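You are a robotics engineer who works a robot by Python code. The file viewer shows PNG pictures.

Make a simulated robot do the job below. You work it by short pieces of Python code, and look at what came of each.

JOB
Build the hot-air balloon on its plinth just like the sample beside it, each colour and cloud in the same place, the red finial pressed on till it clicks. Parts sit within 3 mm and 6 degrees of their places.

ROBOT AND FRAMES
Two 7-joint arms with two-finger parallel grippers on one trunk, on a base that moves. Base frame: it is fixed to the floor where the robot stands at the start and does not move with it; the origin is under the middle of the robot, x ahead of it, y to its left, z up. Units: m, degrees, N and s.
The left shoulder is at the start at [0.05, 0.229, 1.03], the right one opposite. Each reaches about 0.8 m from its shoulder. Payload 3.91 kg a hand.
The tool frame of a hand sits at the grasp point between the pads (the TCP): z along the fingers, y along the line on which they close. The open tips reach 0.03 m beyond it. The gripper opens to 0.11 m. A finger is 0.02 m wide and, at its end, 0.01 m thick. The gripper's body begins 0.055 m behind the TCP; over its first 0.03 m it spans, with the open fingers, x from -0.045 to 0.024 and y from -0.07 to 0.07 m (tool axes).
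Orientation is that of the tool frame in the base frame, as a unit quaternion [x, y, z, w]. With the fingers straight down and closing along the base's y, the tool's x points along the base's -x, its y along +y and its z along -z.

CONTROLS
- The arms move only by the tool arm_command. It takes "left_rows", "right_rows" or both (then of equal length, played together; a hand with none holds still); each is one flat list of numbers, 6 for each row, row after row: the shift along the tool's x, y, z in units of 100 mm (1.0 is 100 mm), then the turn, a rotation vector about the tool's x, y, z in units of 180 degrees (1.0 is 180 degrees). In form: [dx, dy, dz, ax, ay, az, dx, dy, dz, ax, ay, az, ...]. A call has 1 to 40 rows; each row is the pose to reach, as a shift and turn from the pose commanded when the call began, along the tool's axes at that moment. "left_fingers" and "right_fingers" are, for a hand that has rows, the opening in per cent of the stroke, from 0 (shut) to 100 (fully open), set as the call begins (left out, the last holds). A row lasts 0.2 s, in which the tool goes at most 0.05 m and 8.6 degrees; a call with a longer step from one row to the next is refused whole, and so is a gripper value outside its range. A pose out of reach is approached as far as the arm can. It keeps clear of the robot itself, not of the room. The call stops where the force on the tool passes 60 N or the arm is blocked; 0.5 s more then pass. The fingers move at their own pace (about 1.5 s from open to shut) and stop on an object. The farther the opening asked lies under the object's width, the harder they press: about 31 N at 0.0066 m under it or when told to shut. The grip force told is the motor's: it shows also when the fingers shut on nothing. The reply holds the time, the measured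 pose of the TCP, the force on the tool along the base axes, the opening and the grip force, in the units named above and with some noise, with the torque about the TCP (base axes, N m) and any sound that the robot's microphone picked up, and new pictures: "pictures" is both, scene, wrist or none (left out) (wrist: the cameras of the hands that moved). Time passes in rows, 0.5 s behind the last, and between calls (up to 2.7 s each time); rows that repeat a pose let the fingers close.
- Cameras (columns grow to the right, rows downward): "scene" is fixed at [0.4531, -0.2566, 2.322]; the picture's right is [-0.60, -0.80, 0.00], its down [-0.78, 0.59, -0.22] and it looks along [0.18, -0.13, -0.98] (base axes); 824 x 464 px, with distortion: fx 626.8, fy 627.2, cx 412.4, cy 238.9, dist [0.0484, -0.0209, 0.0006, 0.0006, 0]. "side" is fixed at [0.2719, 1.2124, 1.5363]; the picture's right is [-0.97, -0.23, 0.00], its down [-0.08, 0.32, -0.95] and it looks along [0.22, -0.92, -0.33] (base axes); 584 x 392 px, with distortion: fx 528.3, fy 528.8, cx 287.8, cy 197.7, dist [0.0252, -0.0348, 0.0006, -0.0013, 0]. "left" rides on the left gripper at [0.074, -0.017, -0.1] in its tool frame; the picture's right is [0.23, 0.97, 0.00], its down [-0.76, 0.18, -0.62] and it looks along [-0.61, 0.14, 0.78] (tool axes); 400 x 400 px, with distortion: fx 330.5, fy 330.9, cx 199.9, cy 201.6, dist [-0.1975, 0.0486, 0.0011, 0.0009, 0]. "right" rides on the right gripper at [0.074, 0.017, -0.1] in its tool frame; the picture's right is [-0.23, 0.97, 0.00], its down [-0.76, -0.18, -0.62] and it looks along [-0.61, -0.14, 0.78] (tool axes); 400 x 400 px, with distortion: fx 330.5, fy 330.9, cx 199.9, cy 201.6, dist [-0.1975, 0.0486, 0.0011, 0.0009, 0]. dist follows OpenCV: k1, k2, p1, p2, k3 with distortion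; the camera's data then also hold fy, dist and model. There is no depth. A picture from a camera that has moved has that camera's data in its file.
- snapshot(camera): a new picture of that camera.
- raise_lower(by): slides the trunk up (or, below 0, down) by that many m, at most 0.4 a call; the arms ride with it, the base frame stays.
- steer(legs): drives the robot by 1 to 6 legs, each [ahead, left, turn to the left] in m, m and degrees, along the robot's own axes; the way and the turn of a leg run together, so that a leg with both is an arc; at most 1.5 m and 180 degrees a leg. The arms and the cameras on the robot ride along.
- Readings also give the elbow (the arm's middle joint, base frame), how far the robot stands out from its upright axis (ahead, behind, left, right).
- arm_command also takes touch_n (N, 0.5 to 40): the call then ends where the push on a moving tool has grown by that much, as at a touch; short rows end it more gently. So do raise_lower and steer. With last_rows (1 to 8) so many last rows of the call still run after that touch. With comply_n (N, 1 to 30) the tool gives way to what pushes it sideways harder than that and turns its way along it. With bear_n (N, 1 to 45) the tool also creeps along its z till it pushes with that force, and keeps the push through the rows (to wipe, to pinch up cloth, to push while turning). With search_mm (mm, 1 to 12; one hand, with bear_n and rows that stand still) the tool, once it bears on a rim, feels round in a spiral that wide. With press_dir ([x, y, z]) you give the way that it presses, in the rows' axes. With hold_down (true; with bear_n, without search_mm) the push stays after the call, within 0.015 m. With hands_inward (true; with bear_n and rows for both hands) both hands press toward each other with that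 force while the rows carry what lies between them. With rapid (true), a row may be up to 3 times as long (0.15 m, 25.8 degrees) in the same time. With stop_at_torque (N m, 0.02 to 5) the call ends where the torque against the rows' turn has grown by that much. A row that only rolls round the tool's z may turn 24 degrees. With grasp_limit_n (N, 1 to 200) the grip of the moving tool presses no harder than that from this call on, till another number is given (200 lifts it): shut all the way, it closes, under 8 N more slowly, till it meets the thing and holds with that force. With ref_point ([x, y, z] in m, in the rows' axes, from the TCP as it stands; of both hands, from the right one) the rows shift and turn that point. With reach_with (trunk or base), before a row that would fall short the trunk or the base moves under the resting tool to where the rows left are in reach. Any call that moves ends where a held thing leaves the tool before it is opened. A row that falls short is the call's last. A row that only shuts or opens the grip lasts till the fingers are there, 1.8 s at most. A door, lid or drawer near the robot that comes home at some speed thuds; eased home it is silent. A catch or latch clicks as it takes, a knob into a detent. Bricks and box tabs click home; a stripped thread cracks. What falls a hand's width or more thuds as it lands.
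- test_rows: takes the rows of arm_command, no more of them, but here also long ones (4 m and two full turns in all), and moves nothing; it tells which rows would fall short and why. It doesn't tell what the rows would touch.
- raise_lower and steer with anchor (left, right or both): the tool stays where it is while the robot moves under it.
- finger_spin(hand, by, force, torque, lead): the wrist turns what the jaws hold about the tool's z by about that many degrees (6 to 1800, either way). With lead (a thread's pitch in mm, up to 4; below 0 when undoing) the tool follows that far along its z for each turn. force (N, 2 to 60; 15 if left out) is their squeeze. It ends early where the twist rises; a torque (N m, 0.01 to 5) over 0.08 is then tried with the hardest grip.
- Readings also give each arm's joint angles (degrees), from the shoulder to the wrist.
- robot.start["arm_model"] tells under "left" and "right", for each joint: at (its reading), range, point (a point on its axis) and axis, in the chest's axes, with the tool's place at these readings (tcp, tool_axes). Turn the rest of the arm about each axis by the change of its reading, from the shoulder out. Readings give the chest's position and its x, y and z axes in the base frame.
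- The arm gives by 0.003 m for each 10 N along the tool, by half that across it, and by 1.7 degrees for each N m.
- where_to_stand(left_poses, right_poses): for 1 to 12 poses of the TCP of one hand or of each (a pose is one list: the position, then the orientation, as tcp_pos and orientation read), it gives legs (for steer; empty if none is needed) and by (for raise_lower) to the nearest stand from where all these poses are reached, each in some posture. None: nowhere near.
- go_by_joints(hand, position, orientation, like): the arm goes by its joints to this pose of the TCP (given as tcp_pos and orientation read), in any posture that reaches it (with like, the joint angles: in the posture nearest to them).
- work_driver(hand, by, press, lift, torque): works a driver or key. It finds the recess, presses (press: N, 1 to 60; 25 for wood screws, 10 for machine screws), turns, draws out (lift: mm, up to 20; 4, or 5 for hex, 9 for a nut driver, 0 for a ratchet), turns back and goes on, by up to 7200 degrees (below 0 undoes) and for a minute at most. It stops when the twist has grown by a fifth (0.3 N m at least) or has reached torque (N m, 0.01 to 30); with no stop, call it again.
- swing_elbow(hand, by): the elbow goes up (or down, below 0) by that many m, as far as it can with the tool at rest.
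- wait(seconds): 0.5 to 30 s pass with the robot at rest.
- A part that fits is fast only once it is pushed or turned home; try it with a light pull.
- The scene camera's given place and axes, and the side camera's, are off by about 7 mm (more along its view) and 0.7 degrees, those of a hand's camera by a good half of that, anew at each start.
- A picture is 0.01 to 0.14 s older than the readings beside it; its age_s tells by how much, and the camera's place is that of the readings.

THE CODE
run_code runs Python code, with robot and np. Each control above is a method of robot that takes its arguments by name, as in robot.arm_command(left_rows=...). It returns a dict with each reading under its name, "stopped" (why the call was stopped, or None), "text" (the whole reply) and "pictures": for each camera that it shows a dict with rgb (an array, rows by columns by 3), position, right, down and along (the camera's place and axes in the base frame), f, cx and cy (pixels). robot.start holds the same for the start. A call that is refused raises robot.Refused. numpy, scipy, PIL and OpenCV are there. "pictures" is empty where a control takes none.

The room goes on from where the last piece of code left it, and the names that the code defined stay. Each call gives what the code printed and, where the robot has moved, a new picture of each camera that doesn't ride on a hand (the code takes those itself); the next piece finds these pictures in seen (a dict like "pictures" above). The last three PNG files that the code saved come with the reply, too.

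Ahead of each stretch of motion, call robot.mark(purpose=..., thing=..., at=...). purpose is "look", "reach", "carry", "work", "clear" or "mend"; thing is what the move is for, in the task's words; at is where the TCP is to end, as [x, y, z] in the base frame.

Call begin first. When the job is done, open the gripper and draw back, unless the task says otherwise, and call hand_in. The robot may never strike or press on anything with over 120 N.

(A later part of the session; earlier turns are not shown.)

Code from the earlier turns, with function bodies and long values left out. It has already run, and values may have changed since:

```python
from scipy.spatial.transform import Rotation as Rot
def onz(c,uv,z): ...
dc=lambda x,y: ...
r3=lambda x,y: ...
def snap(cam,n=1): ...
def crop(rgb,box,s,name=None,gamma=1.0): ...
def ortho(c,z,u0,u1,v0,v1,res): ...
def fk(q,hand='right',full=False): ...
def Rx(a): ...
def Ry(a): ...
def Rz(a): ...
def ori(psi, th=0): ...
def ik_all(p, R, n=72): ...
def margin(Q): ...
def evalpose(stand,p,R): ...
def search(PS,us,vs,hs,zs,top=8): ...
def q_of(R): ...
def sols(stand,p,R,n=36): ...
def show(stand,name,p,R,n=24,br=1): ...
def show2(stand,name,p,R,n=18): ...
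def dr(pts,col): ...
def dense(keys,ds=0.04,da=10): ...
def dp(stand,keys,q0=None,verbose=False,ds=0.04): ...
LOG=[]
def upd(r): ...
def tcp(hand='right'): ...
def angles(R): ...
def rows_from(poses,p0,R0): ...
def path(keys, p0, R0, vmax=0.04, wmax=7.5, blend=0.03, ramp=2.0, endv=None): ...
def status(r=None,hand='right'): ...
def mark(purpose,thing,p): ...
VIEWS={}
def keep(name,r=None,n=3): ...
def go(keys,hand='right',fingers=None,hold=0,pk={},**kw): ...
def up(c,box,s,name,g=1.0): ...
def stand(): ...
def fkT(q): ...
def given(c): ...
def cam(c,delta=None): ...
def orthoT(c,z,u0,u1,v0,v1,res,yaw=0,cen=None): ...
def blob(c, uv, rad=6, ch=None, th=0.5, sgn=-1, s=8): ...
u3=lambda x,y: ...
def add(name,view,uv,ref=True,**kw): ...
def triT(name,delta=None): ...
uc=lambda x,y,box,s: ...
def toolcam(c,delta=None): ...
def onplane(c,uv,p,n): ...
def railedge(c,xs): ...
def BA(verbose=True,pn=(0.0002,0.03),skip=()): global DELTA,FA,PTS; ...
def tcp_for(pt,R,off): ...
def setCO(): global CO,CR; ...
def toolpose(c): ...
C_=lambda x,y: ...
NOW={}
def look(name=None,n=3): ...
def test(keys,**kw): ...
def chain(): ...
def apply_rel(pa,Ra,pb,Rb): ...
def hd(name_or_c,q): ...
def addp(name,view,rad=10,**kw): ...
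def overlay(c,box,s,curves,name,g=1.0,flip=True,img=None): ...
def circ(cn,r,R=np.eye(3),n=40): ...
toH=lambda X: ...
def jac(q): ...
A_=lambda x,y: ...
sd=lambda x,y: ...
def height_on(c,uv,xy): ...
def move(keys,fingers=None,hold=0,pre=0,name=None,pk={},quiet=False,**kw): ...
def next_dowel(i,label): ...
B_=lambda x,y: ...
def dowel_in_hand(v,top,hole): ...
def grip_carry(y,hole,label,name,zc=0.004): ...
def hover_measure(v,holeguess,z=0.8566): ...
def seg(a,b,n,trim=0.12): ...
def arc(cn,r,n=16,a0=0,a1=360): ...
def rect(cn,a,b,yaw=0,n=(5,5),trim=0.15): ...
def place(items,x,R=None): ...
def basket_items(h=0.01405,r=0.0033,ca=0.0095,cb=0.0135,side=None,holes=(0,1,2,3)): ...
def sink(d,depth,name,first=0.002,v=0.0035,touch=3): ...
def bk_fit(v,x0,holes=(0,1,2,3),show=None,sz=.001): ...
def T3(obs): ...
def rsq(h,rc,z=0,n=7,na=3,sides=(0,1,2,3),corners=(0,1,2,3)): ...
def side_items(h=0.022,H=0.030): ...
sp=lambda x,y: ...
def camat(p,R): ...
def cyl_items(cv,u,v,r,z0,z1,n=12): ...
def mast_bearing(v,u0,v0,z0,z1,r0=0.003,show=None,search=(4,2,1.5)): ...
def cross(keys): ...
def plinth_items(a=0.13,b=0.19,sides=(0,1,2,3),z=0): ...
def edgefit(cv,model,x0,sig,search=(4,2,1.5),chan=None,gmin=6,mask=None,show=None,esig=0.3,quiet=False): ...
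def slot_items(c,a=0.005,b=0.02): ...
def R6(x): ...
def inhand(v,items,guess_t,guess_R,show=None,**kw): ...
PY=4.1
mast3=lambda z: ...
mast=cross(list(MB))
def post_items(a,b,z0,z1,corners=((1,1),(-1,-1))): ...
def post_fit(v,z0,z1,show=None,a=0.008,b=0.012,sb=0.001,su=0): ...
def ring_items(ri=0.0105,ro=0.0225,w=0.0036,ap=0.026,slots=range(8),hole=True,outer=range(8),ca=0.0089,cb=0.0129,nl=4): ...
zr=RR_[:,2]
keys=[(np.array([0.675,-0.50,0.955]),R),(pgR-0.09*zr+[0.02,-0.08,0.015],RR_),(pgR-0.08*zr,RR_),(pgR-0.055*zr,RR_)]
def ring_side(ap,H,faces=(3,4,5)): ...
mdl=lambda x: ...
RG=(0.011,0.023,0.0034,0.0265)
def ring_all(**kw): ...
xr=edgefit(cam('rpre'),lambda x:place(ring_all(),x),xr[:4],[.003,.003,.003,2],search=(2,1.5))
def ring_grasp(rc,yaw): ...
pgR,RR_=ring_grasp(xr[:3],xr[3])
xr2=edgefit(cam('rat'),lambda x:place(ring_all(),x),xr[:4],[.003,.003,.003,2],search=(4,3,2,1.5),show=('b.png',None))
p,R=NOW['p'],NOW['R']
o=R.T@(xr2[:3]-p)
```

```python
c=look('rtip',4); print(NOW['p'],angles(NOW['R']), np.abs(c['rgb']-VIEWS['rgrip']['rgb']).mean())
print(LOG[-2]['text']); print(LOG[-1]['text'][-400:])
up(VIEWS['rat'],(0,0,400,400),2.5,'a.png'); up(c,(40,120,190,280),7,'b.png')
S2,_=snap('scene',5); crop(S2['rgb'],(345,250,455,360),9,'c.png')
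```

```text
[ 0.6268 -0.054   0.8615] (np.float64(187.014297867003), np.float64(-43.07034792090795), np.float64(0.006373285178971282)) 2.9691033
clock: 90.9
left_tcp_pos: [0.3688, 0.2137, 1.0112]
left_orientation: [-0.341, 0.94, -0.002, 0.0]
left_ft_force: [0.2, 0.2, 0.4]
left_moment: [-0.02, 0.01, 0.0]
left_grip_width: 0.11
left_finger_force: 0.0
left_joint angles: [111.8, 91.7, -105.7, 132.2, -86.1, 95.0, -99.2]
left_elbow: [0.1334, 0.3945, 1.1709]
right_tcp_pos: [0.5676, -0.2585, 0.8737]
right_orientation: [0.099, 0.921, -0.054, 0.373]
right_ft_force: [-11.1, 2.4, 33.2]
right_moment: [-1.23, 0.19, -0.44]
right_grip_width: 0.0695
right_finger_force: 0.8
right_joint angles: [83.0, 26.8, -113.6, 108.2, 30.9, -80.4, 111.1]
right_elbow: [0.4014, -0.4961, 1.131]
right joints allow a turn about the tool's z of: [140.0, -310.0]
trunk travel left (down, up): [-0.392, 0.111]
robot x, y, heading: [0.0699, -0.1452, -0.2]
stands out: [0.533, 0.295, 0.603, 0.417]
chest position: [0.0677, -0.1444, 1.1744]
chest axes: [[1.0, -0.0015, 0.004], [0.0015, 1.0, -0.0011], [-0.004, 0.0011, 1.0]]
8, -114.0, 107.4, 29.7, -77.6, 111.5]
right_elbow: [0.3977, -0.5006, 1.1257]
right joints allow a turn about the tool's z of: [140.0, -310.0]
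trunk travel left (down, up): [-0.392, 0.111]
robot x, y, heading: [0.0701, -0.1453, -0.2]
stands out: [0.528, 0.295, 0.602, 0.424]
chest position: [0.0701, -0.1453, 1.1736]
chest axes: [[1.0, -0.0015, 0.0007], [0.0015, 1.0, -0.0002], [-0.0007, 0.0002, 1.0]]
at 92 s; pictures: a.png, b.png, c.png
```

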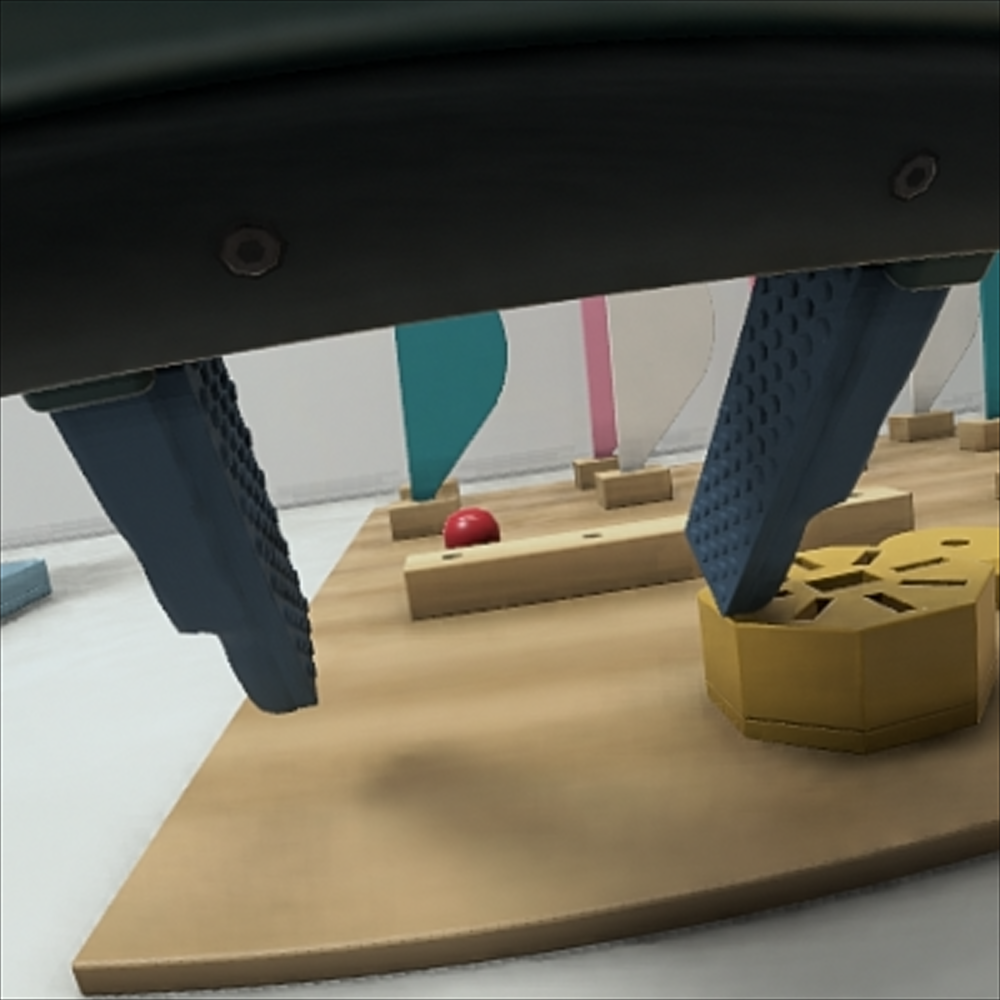

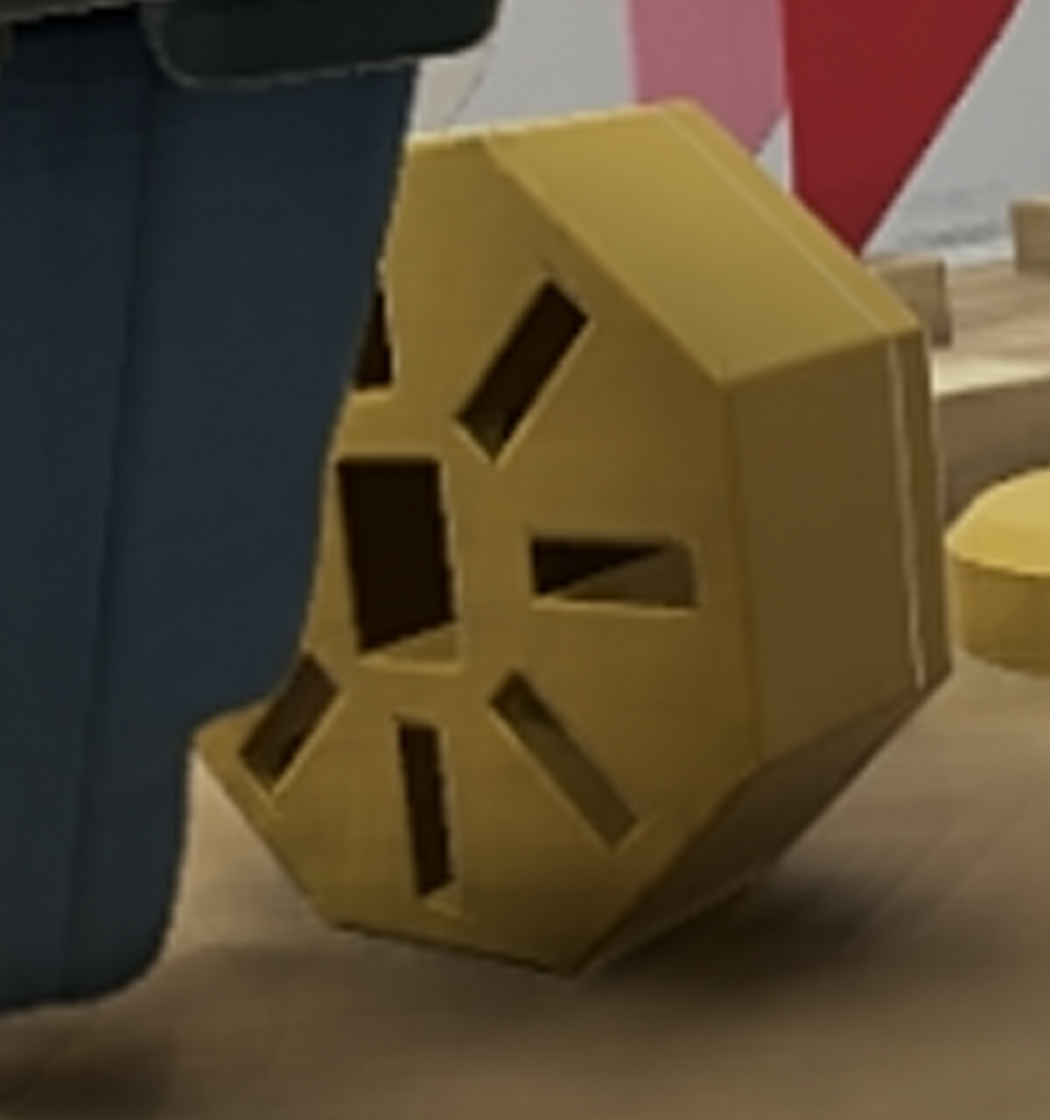

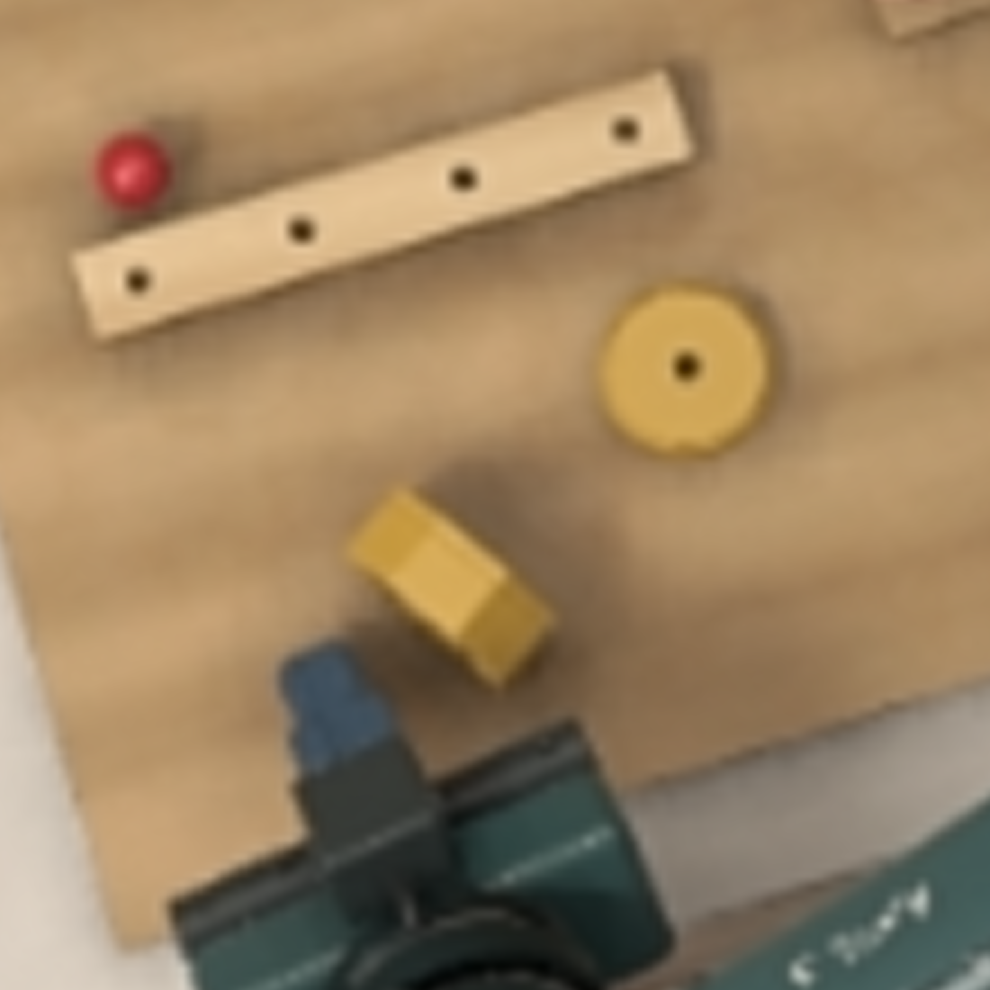

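```python
def standing(x):  # x: slot-face centre, azimuth of face normal
    n=np.array([np.cos(np.radians(x[3])),np.sin(np.radians(x[3])),0]); y=np.array([0,0,1.]); return np.array([np.cross(y,n),y,n]).T
cv=cam('rtip'); g=onz(cv,uc(401,560,(40,120,190,280),7),0.8531); print(g)
Rs=standing([0,0,0,122]); 
def vis_items():
    it=ring_items(*RG,slots=(0,1,5,6,7),outer=(0,1,6,7),hole=True); return it
xs_=edgefit(cv,lambda x:place(vis_items(),x,standing(x)),[*g,122],[.005,.005,.003,5],search=(6,4,3,2,1.5),show=('a.png',None))
n_=standing(xs_)[:,2]; cen=xs_[:3]-0.011*n_; print('centre',cen)
st=stand()
print('pick'); show(st,'pick',tcp_for(cen,ori(xs_[3],-35),[0,0,0.019]),ori(xs_[3],-35),n=24,br=-1)
for z in (1.10,0.92):
    Rm=ori(-90+PY,55); show(st,'mast%.2f'%z,tcp_for([*mast,z],Rm,[0,0,0.019]),Rm,n=24,br=-1)
```

```text
[ 0.6578 -0.0835  0.8531]
fit 0.65286 -0.081979 0.85406 123.1 | sd 0.0006 0.0001 0.0002 0.4 n 77 / 80 mad 0.29
centre [ 0.6589 -0.0912  0.8541]
pick
pick (np.float64(0.11497702624019769), np.float64(-0.11316529254573107), 19.5, np.float64(1.1736))
    [  31.  -21.   -9.   77.  -51. -107.   77.] [ 0.36 -0.15  0.94]
    [ 101.    3. -138.   77.   93.  -76.  147.] [ 0.53 -0.21  1.22]
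    [  94.    9. -126.   77.   82.  -85.  147.] [ 0.54 -0.24  1.18]
    [  86.   14. -112.   77.   70.  -95.  144.] [ 0.54 -0.26  1.14]
    [  77.   16.  -98.   77.   58. -103.  140.] [ 0.54 -0.28  1.1 ]
    [  67.   16.  -84.   77.   44. -110.  134.] [ 0.53 -0.28  1.06]
    [  33.  -12.  -20.   77.  -37. -114.   85.] [ 0.38 -0.19  0.93]
mast1.10 (np.float64(0.11497702624019769), np.float64(-0.11316529254573107), 19.5, np.float64(1.1736))
    [  58.   35.    2.   65.  -39. -107. -123.] [ 0.51 -0.41  1.06]
    [  59.   27.   14.   65.  -53. -101. -129.] [ 0.52 -0.37  1.05]
    [  62.   20.   26.   65.  -66.  -94. -133.] [ 0.53 -0.33  1.06]
    [  67.   13.   37.   65.  -79.  -87. -135.] [ 0.53 -0.3   1.07]
    [  72.    7.   49.   65.  -91.  -78. -136.] [ 0.53 -0.26  1.09]
    [  79.    3.   61.   65. -104.  -70. -135.] [ 0.54 -0.24  1.12]
    [  86.   -0.   74.   65. -118.  -63. -132.] [ 0.54 -0.23  1.16]
    [  94.   -2.   87.   65. -133.  -56. -126.] [ 0.53 -0.22  1.19]
    [ 102.   -1.  100.   65. -151.  -51. -118.] [ 0.53 -0.22  1.23]
    [122.  10. 137.  65. 151. -51. -87.] [ 0.51 -0.29  1.32]
    [ 126.   54. -145.   65.   66.  -94.  -72.] [ 0.48 -0.49  1.27]
    [ 115.   59. -123.   65.   53. -101.  -76.] [ 0.48 -0.5   1.24]
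    [ 100.   62.  -97.   65.   39. -107.  -82.] [ 0.48 -0.51  1.2 ]
    [  84.   61.  -70.   65.   24. -111.  -90.] [ 0.48 -0.5   1.16]
    [  71.   57.  -46.   65.    8. -114.  -98.] [ 0.49 -0.49  1.13]
    [  63.   50.  -27.   65.   -8. -114. -107.] [ 0.5  -0.47  1.1 ]
    [  59.   43.  -11.   65.  -24. -111. -115.] [ 0.5  -0.44  1.07]
    [-47. 141.   4.  65.  91. -78. -69.] [ 0.48 -0.43  1.33]
    [-49. 133.  18.  65.  79. -86. -70.] [ 0.48 -0.46  1.3 ]
    [-54. 126.  35.  65.  66. -94. -72.] [ 0.48 -0.49  1.27]
    [ -65.  121.   57.   65.   53. -101.  -76.] [ 0.48 -0.5   1.24]
mast0.92 (np.float64(0.11497702624019769), np.float64(-0.11316529254573107), 19.5, np.float64(1.1736))
    [  40.   31.    5.   59.  -35.  -94. -104.] [ 0.47 -0.4   0.98]
    [  42.   24.   17.   59.  -48.  -90. -110.] [ 0.47 -0.37  0.98]
    [  45.   17.   29.   59.  -61.  -83. -114.] [ 0.48 -0.34  0.98]
    [  49.   11.   41.   59.  -73.  -77. -117.] [ 0.49 -0.3   0.99]
    [  55.    7.   54.   59.  -86.  -69. -119.] [ 0.5  -0.28  1.01]
    [  61.    3.   66.   59.  -99.  -62. -118.] [ 0.51 -0.25  1.03]
    [  68.    1.   79.   59. -113.  -55. -116.] [ 0.52 -0.24  1.06]
    [  75.    0.   92.   59. -129.  -48. -111.] [ 0.53 -0.23  1.09]
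    [  82.    1.  105.   59. -148.  -43. -103.] [ 0.54 -0.24  1.13]
    [100.  13. 143.  59. 149. -43. -70.] [ 0.55 -0.29  1.21]
    [  96.   53. -132.   59.   61.  -83.  -59.] [ 0.5  -0.47  1.18]
    [  85.   57. -110.   59.   49.  -89.  -63.] [ 0.49 -0.49  1.15]
    [ 71.  58. -85.  59.  35. -94. -69.] [ 0.48 -0.49  1.12]
    [ 58.  56. -62.  59.  22. -98. -75.] [ 0.48 -0.49  1.08]
    [  49.   52.  -41.   59.    8. -100.  -83.] [ 0.47 -0.48  1.05]
    [  43.   45.  -23.   59.   -7. -100.  -90.] [ 0.47 -0.46  1.02]
    [ 40.  38.  -8.  59. -21. -98. -98.] [ 0.47 -0.43  1.  ]
at 92 s; pictures: a.png
```

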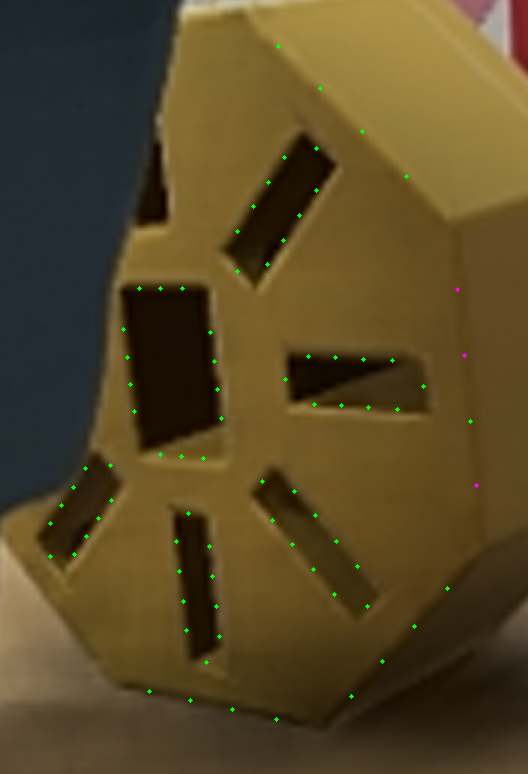

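```python
RP=ori(xs_[3],-35); cen[2]=0.8535; pg=tcp_for(cen,RP,[0,0,0.019]); zp=RP[:,2]
p,R=NOW['p'],NOW['R']
k1=[(p+[-0.008,0.004,0.055],ori(175,-41))]; k2=[(pg-0.085*zp,ori(135,-36)),(pg-0.06*zp,RP)]
RM2=ori(-90+PY,55); ph2=tcp_for([*mast,1.105],RM2,[0,0,0.019])
def flipkeys(p,R):
    Rend=RM2@Rz(180)   # same tool axis as at the mast, before the half roll
    ks=[(p+[0,0,0.06],R)]
    for s,pt in ((0.25,(0.67,-0.13,1.01)),(0.5,(0.70,-0.24,1.07)),(0.75,(0.735,-0.36,1.115)),(0.97,(0.767,-0.50,1.135))):
        Rb=R@Rot.from_rotvec(Rot.from_matrix(R.T@Rend).as_rotvec()*s).as_matrix(); ks.append((np.array(pt),Rb@Rz(-180*s)))
    return ks
test(k1+k2+[(pg,RP)]+flipkeys(pg,RP)+[(ph2+[0,0,0.02],RM2),(ph2-[0,0,0.185],RM2)])
mark('mend','yellow ring',pg)
move(k1,pk=dict(vmax=0.025,ramp=1.0))
move(k2,fingers=66,name='rpre2',pk=dict(vmax=0.02,blend=0.01,ramp=1.5))
up(NOW['c'],(0,0,400,400),2.5,'a.png')
```

```text
40 rows: every row is in reach
4 rows t 93.1 now [ 0.618  -0.0518  0.9156] [175.39 -40.83   0.17] miss mm [-0.8 -1.8 -0.9] deg [0.18 0.16 0.39]
   F [-0.1  0.6 -0.2] M [-0.03 -0.01  0.03] w 0.0 gf 24.1 q [86.1, 25.3, -107.0, 108.9, 42.2, -89.9, 115.5] elb [ 0.55 -0.32  1.15] ch 1.1724
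9 rows t 95.2 now [ 0.6352 -0.0533  0.9165] [122.82 -35.17  -0.25] miss mm [ 1.1 -0.  -1.7] deg [-0.28  0.12 -0.28]
   F [0.3 0.3 0.5] M [-0.02 -0.03  0.01] w 0.0726 gf 0.0 q [85.8, 11.8, -102.0, 79.0, 68.3, -105.6, 144.0] elb [ 0.54 -0.25  1.14] ch 1.168
at 95 s; pictures: scene, side, a.png
```

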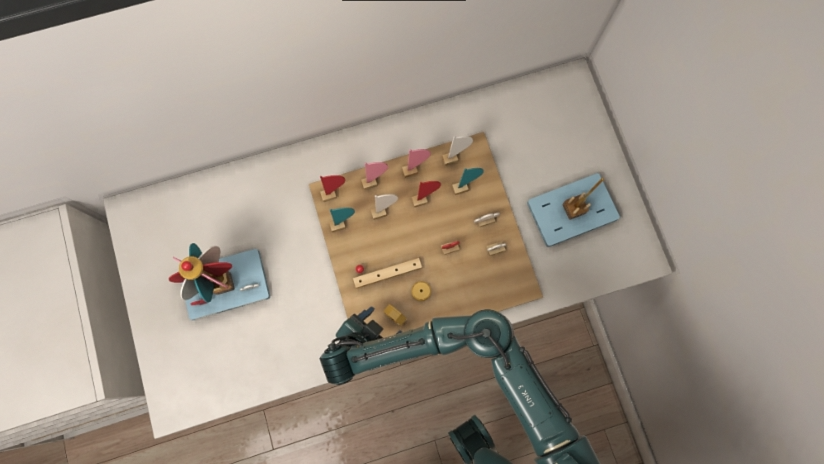

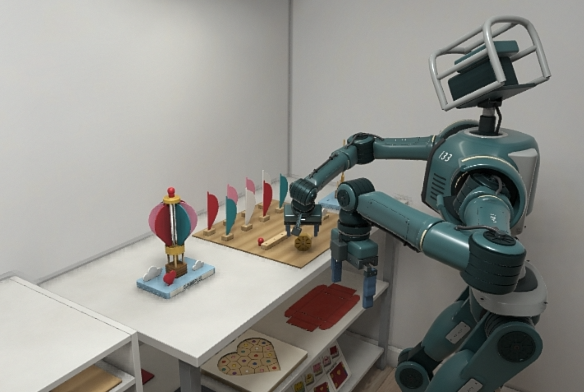

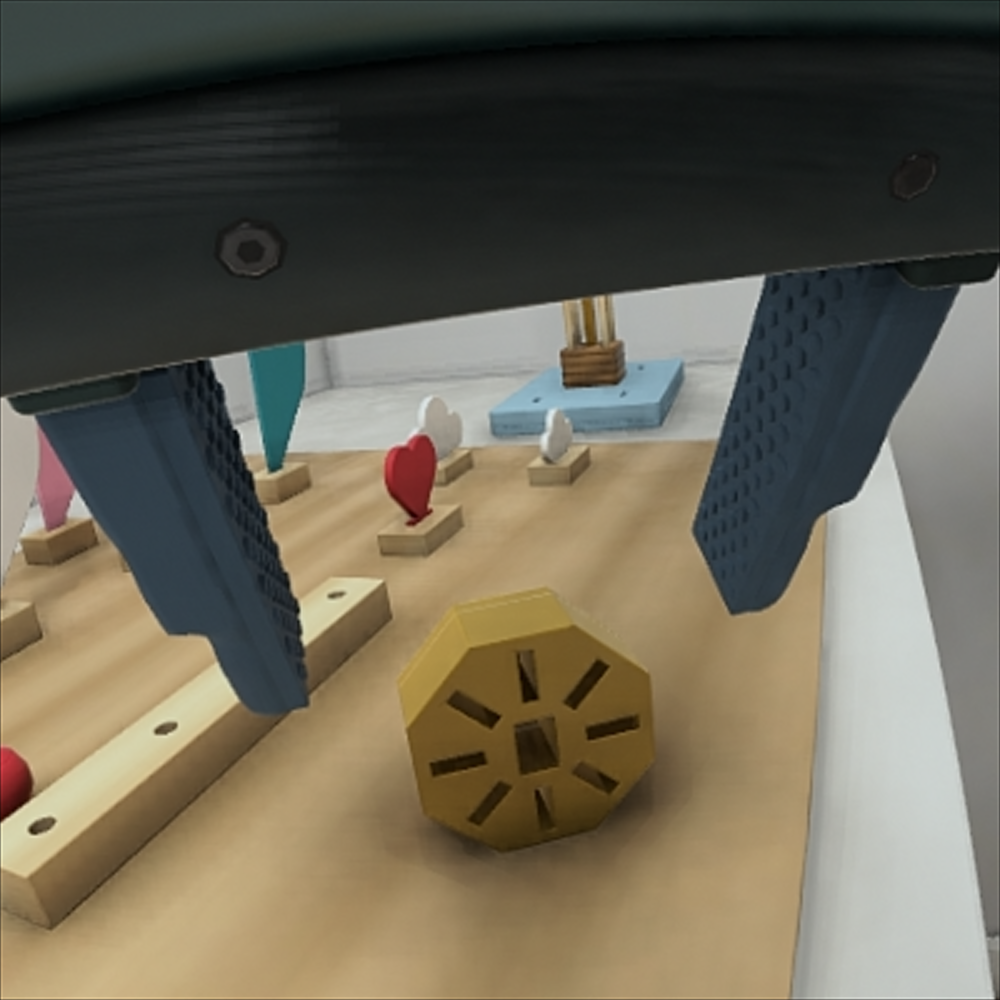

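```python
FITQ={}
xs2=edgefit(cam('rpre2'),lambda x:place(ring_items(*x[4:7],0.0265,ca=x[7],cb=x[8]),x,standing(x)),[*xs_[:4],0.0108,0.0232,0.0036,0.0089,0.0129],[.003,.003,.003,3,.0005,.0005,.0005,.0005,.0005],search=(4,3,2,1.5),show=('a.png',None),gmin=4)
n_=standing(xs2)[:,2]; cen=xs2[:3]-0.011*n_; print('centre',cen)
RP=ori(xs2[3],-35); pg=tcp_for(cen,RP,[0,0,0.019])
if np.linalg.norm(cen-[0.6589,-0.0912,0.8535])<0.004:
    r=move([(pg,RP)],name='rat2',pk=dict(vmax=0.005,ramp=1.0),touch_n=3)
    up(NOW['c'],(0,0,400,400),2.5,'b.png')
```

```text
fit 0.65124 -0.08558 0.85178 123.41 0.011159 0.026485 0.0036225 0.0090823 0.012958 | sd 0.0001 0.0002 0.0002 0.2 8e-05 9e-05 6e-05 0.0001 0.0002 n 118 / 126 mad 0.13
centre [ 0.6573 -0.0948  0.8518]
at 95 s; pictures: a.png
```

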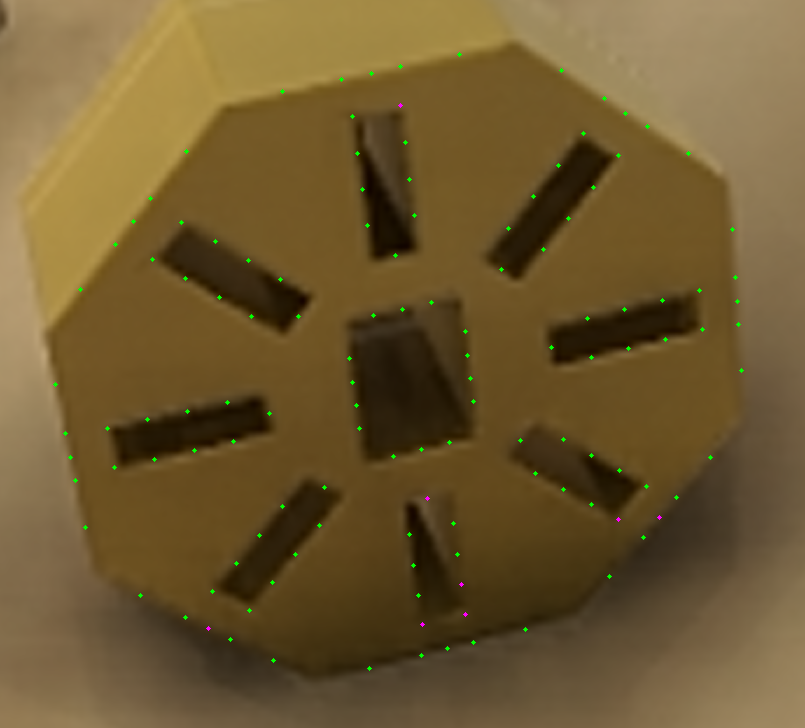

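```python
for ap in (0.0265,0.026):
    xs2=edgefit(cam('rpre2'),lambda x:place(ring_items(*x[4:7],ap,ca=x[7],cb=x[8]),x,standing(x)),[*(cam('rpre2')['position']+(np.array([0.65124,-0.08558,0.85178])-cam('rpre2')['position'])*ap/0.0265),123.4,0.0109,0.0231,0.0036,0.0089,0.0129],[.003,.003,.003,3,.0005,.0005,.0005,.0005,.0005],search=(2,1.5),show=('a.png',None),gmin=4)
    print(ap,'bottom',xs2[2]-ap,'centre',xs2[:3]-0.011*standing(xs2)[:,2])
cen=xs2[:3]-0.011*standing(xs2)[:,2]
RP=ori(xs2[3],-35); pg=tcp_for(cen,RP,[0,0,0.019])
r=move([(pg,RP)],name='rat2',pk=dict(vmax=0.005,ramp=1.0),touch_n=3)
up(NOW['c'],(0,0,400,400),2.5,'b.png')
```

```text
fit 0.65125 -0.085608 0.85177 123.39 0.011165 0.023151 0.0035953 0.0090787 0.012969 | sd 0.0001 0.0002 0.0002 0.2 8e-05 9e-05 6e-05 0.0001 0.0002 n 124 / 126 mad 0.12
0.0265 bottom 0.8252703711063235 centre [ 0.6573 -0.0948  0.8518]
fit 0.65012 -0.083031 0.85367 123.39 0.010947 0.022726 0.0035311 0.0089196 0.012754 | sd 0.0001 0.0002 0.0002 0.2 8e-05 8e-05 6e-05 0.0001 0.0002 n 124 / 126 mad 0.13
0.026 bottom 0.8276715957216064 centre [ 0.6562 -0.0922  0.8537]
13 rows t 98.2 now [ 0.6497 -0.0824  0.8696] [123.53 -34.82   0.07] miss mm [-0.5  0.7  0.4] deg [0.19 0.04 0.14]
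   F [-0.4 -0.1  0.5] M [0.   0.   0.01] w 0.0726 gf 0.1 q [82.2, 15.8, -105.6, 79.2, 64.4, -99.0, 143.2] elb [ 0.55 -0.27  1.12] ch 1.1688
at 98 s; pictures: scene, side, a.png, b.png
```

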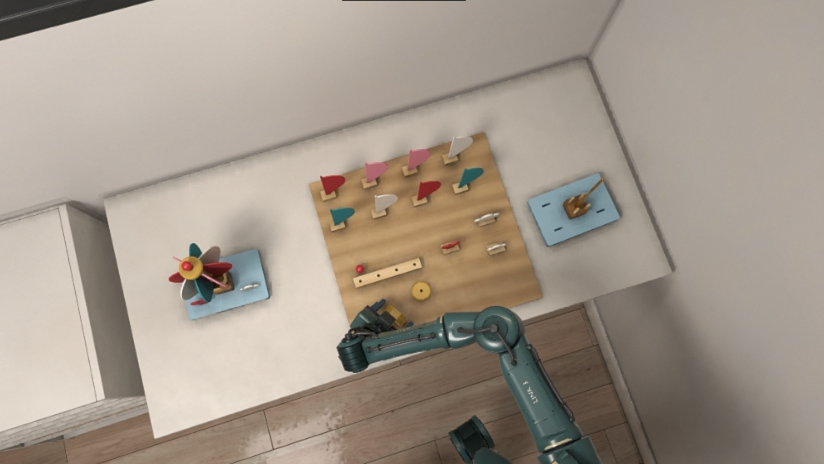

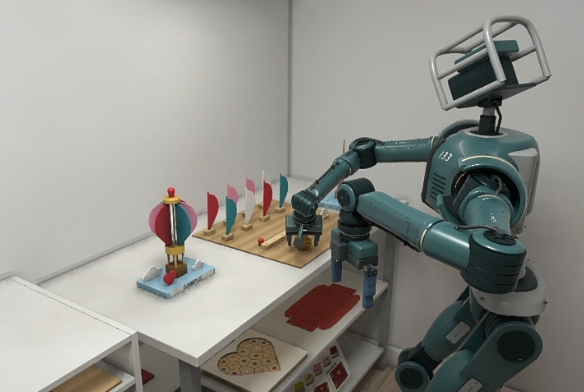

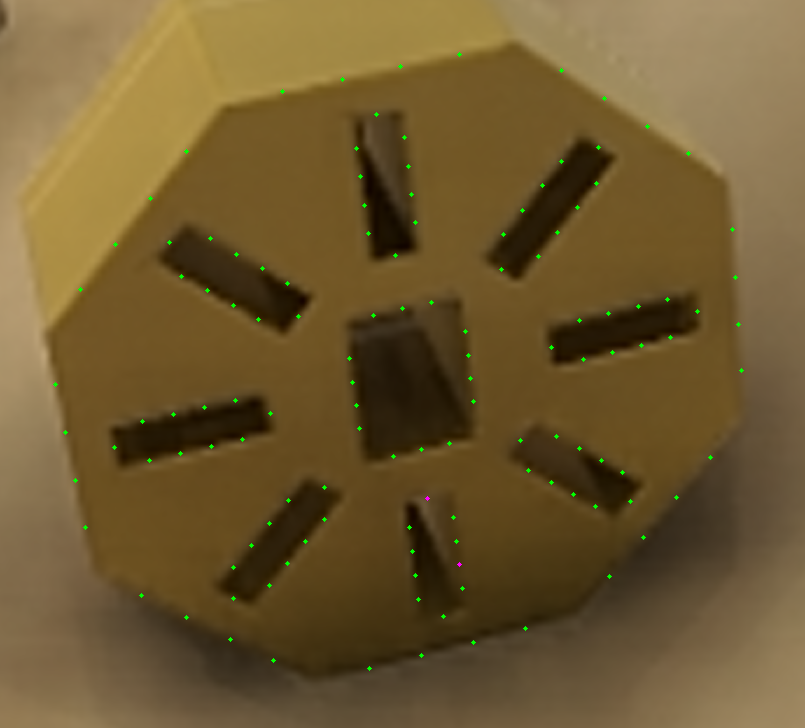

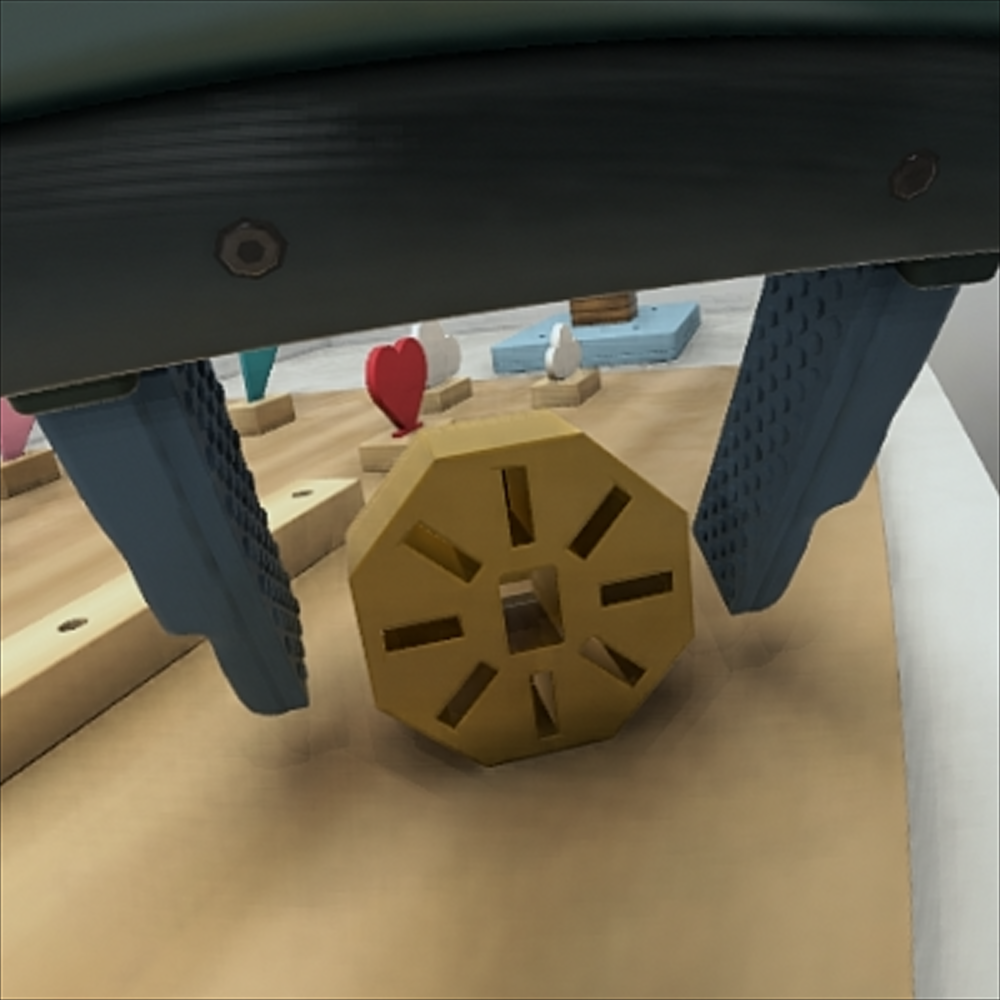

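```python
RG=(0.01105,0.02295,0.00356,0.02625)
x3=edgefit(cam('rat2'),lambda x:place(ring_items(*RG),x,standing(x)),xs2[:4],[.003,.003,.003,3],search=(4,2,1.5),gmin=4)
p,R=NOW['p'],NOW['R']; o=R.T@(x3[:3]-0.011*standing(x3)[:,2]-p); print(o)
assert abs(o[1])<0.002
move([(p+R@[0,o[1],0],R)],fingers=0,hold=2,name='rgrip2')
p,R=NOW['p'],NOW['R']
RH,RRh=inhand('rgrip2',ring_items(*RG),R.T@(x3[:3]-p),R.T@standing(x3),search=(4,2,1.5),gmin=4,show=('a.png',None)); print(RH); print(RRh)
print(np.round(Rot.from_matrix(RM2@RRh).as_euler('ZYX',degrees=True),2))
```

```text
fit 0.64993 -0.083266 0.85284 123.49 | sd 5e-05 0.0001 5e-05 0.2 n 117 / 126 mad 0.12
[-0.0001 -0.0003  0.0205]
3 rows t 99.4 now [ 0.6498 -0.0824  0.8697] [123.52 -34.83   0.07] miss mm [0.3 0.2 0. ] deg [-0.01 -0.   -0.01]
   F [0.3 0.3 0.4] M [-0.   -0.02  0.  ] w 0.0522 gf 30.5 q [82.2, 15.8, -105.6, 79.2, 64.4, -99.0, 143.2] elb [ 0.55 -0.27  1.12] ch 1.1688
fit 0.65018 -0.082949 0.85289 -0.060244 -0.066876 -0.12463 | sd 7e-05 0.0002 8e-05 0.09 0.2 0.2 n 116 / 126 mad 0.13
[0.009  0.     0.0141]
[[ 0.0014 -0.5729  0.8196]
 [-1.      0.0001  0.0018]
 [-0.0011 -0.8196 -0.5729]]
[ 4.11 -0.1   0.04]
at 99 s; pictures: scene, side, a.png
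```

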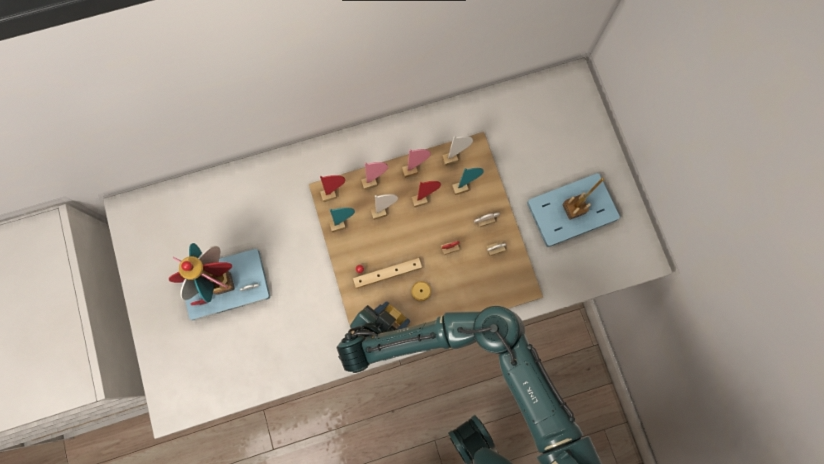

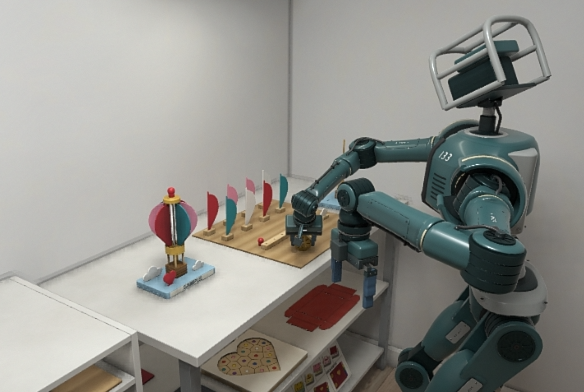

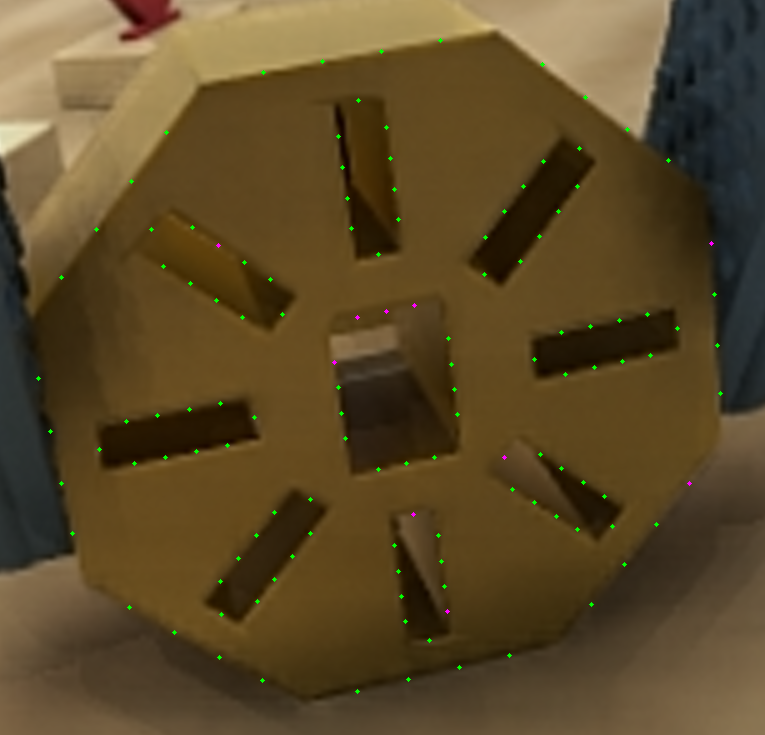

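```python
p,R=NOW['p'],NOW['R']
mast=np.array([0.7754,-0.5826])
ph2=mast3(1.0815+0.022+0.009)-RM2@RH
keys=flipkeys(p,R)+[(ph2+[0,0.004,0.018],RM2),(ph2,RM2)]
pk=dict(vmax=0.035,wmax=8.2,blend=0.02,ramp=2.5)
test(keys,**pk); test(keys+[(ph2-[0,0,0.182],RM2)],**pk)
mark('carry','yellow ring onto the mast',mast3(0.931)-RM2@RH)
move(keys,name='rhov',pk=pk)
up(NOW['c'],(0,0,400,400),2.5,'a.png')
```

```text
26 rows: every row is in reach
31 rows: every row is in reach
26 rows t 105.1 now [ 0.7721 -0.5664  1.1135] [274.13  55.09  -0.03] miss mm [-2.1 -0.5  0.3] deg [-0.09 -0.04  0.03]
   F [ 0.7 -0.2  0.3] M [ 0.   -0.03 -0.01] w 0.0522 gf 31.0 q [118.0, 58.7, -127.3, 65.7, 55.1, -100.4, -75.6] elb [ 0.48 -0.5   1.24] ch 1.1731
at 105 s; pictures: scene, side, a.png
```

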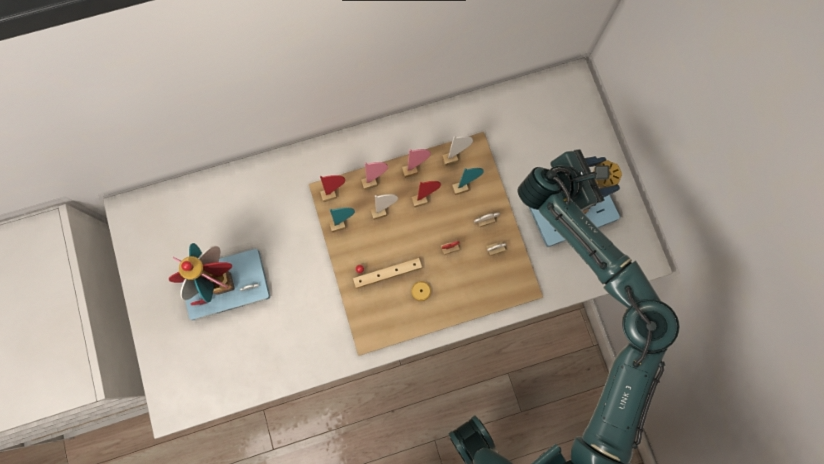

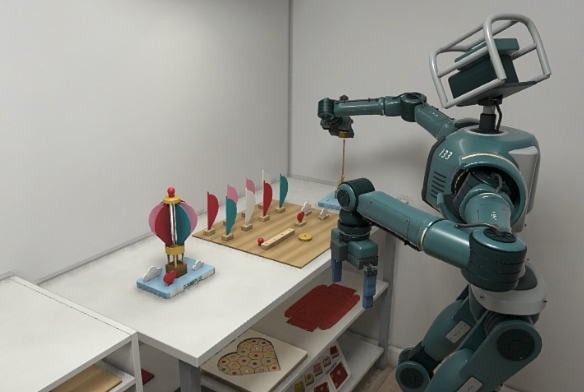

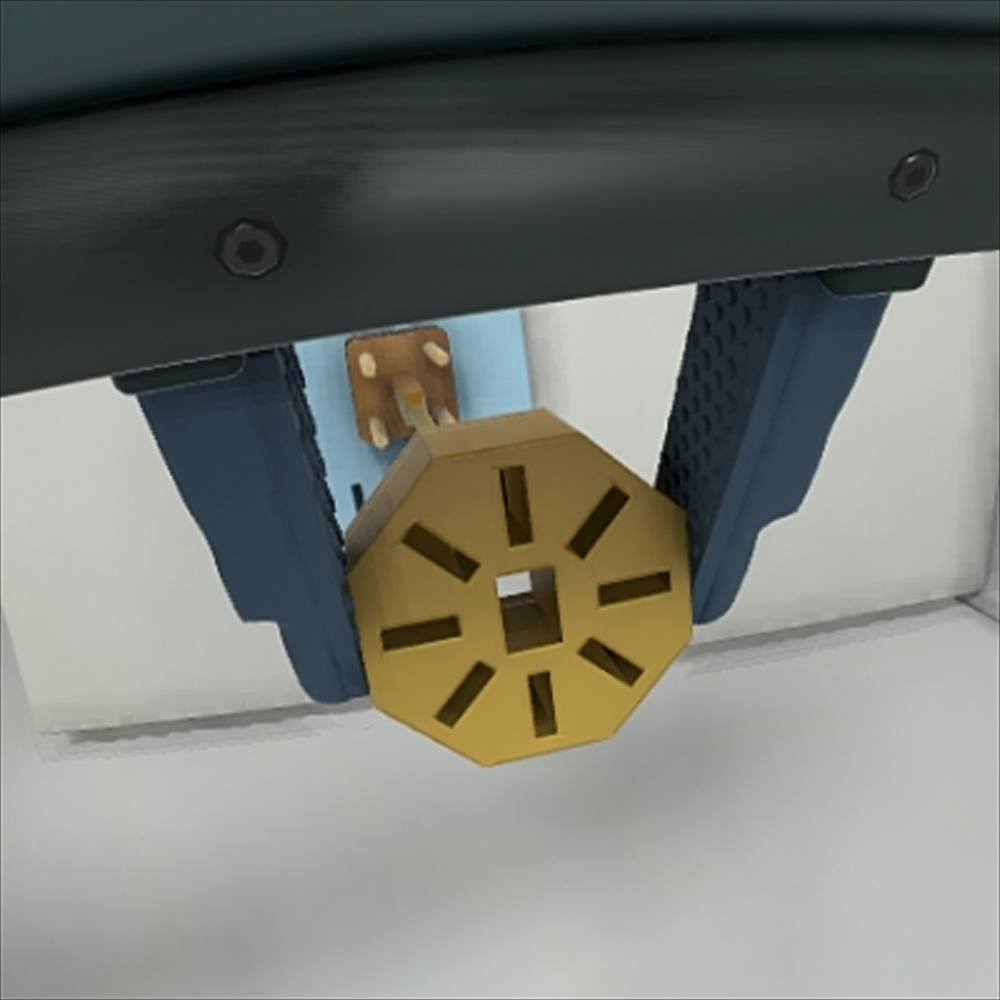

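```python
RH,RRh=inhand('rhov',ring_items(*RG),RH,RRh,search=(2,1.5),gmin=4); print(RH)
xb=edgefit(cam('rhov'),lambda x:place(rsq(0.0219,0.004,sides=(0,1,2),corners=(0,1)),x),[*mast,0.8708,PY],[.003,.003,0.0007,1.0],chan=(1,0,-1),show=('a.png',None),search=(3,2,1.5))
p,R=NOW['p'],NOW['R']; b=p+R@(RH+RRh@[0,0,-0.022]); print('mouth',b,np.round(Rot.from_matrix(R@RRh).as_euler('ZYX',degrees=True),2))
d=np.array([*((xb[:2]+mast)/2-b[:2]),0]); print(d)
```

```text
fit 0.77331 -0.58303 1.1127 0.003015 0.15458 0.05123 | sd 4e-05 7e-05 0.0001 0.07 0.2 0.2 n 123 / 126 mad 0.1
[0.0089 0.     0.0141]
fit 0.77366 -0.58107 0.87151 3.7463 | sd 0.0001 0.0002 0.001 0.4 n 27 / 27 mad 0.18
mouth [ 0.7733 -0.583   1.0907] [4.14 0.02 0.01]
[0.0012 0.0012 0.    ]
at 105 s; pictures: a.png
```

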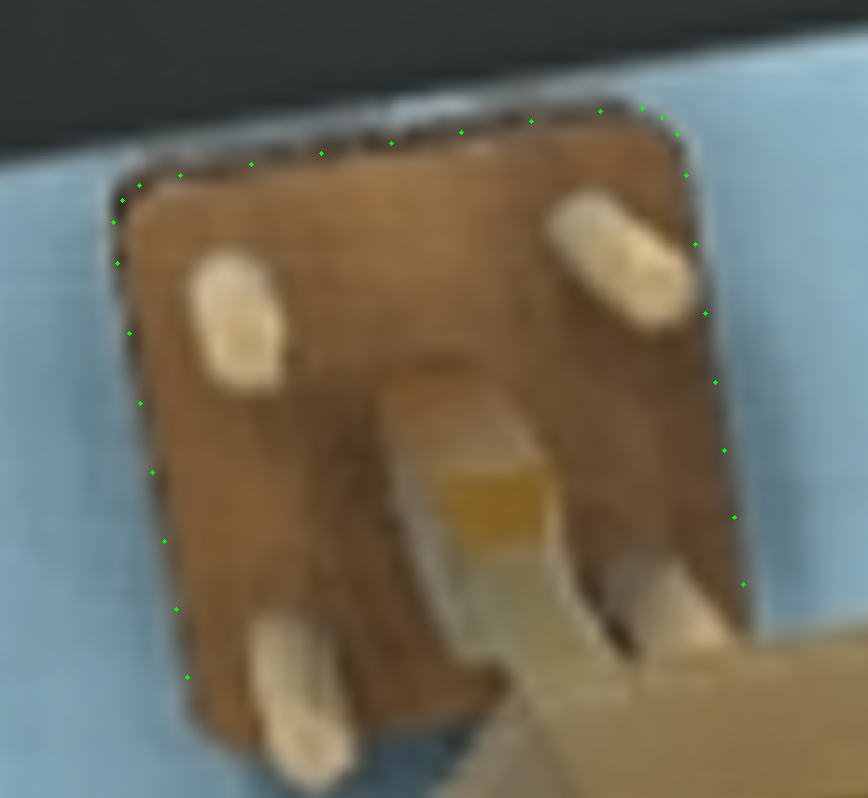

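```python
d=np.array([0.0010,0.0009,0])
r=move([(p+d-[0,0,0.005],RM2),(p+d-[0,0,0.143],RM2)],name='rmid',pk=dict(vmax=0.005,blend=0,ramp=1.5),touch_n=3)
p,R=NOW['p'],NOW['R']; print('mouth',p+R@(RH+RRh@[0,0,-0.022]))
up(NOW['c'],(0,0,400,400),2.5,'a.png')
```

```text
30 rows t 111.4 now [ 0.774  -0.5652  0.9705] [273.99  55.13  -0.05] miss mm [0.9 0.3 0. ] deg [-0.12 -0.05 -0.11]
   F [-0.   0.4 -0.9] M [ 0.   -0.01  0.  ] w 0.0522 gf 30.8 q [97.1, 57.7, -122.7, 62.8, 54.5, -90.3, -63.0] elb [ 0.49 -0.49  1.18] ch 1.1714
mouth [ 0.7752 -0.5818  0.9477]
at 111 s; pictures: scene, side, a.png
```

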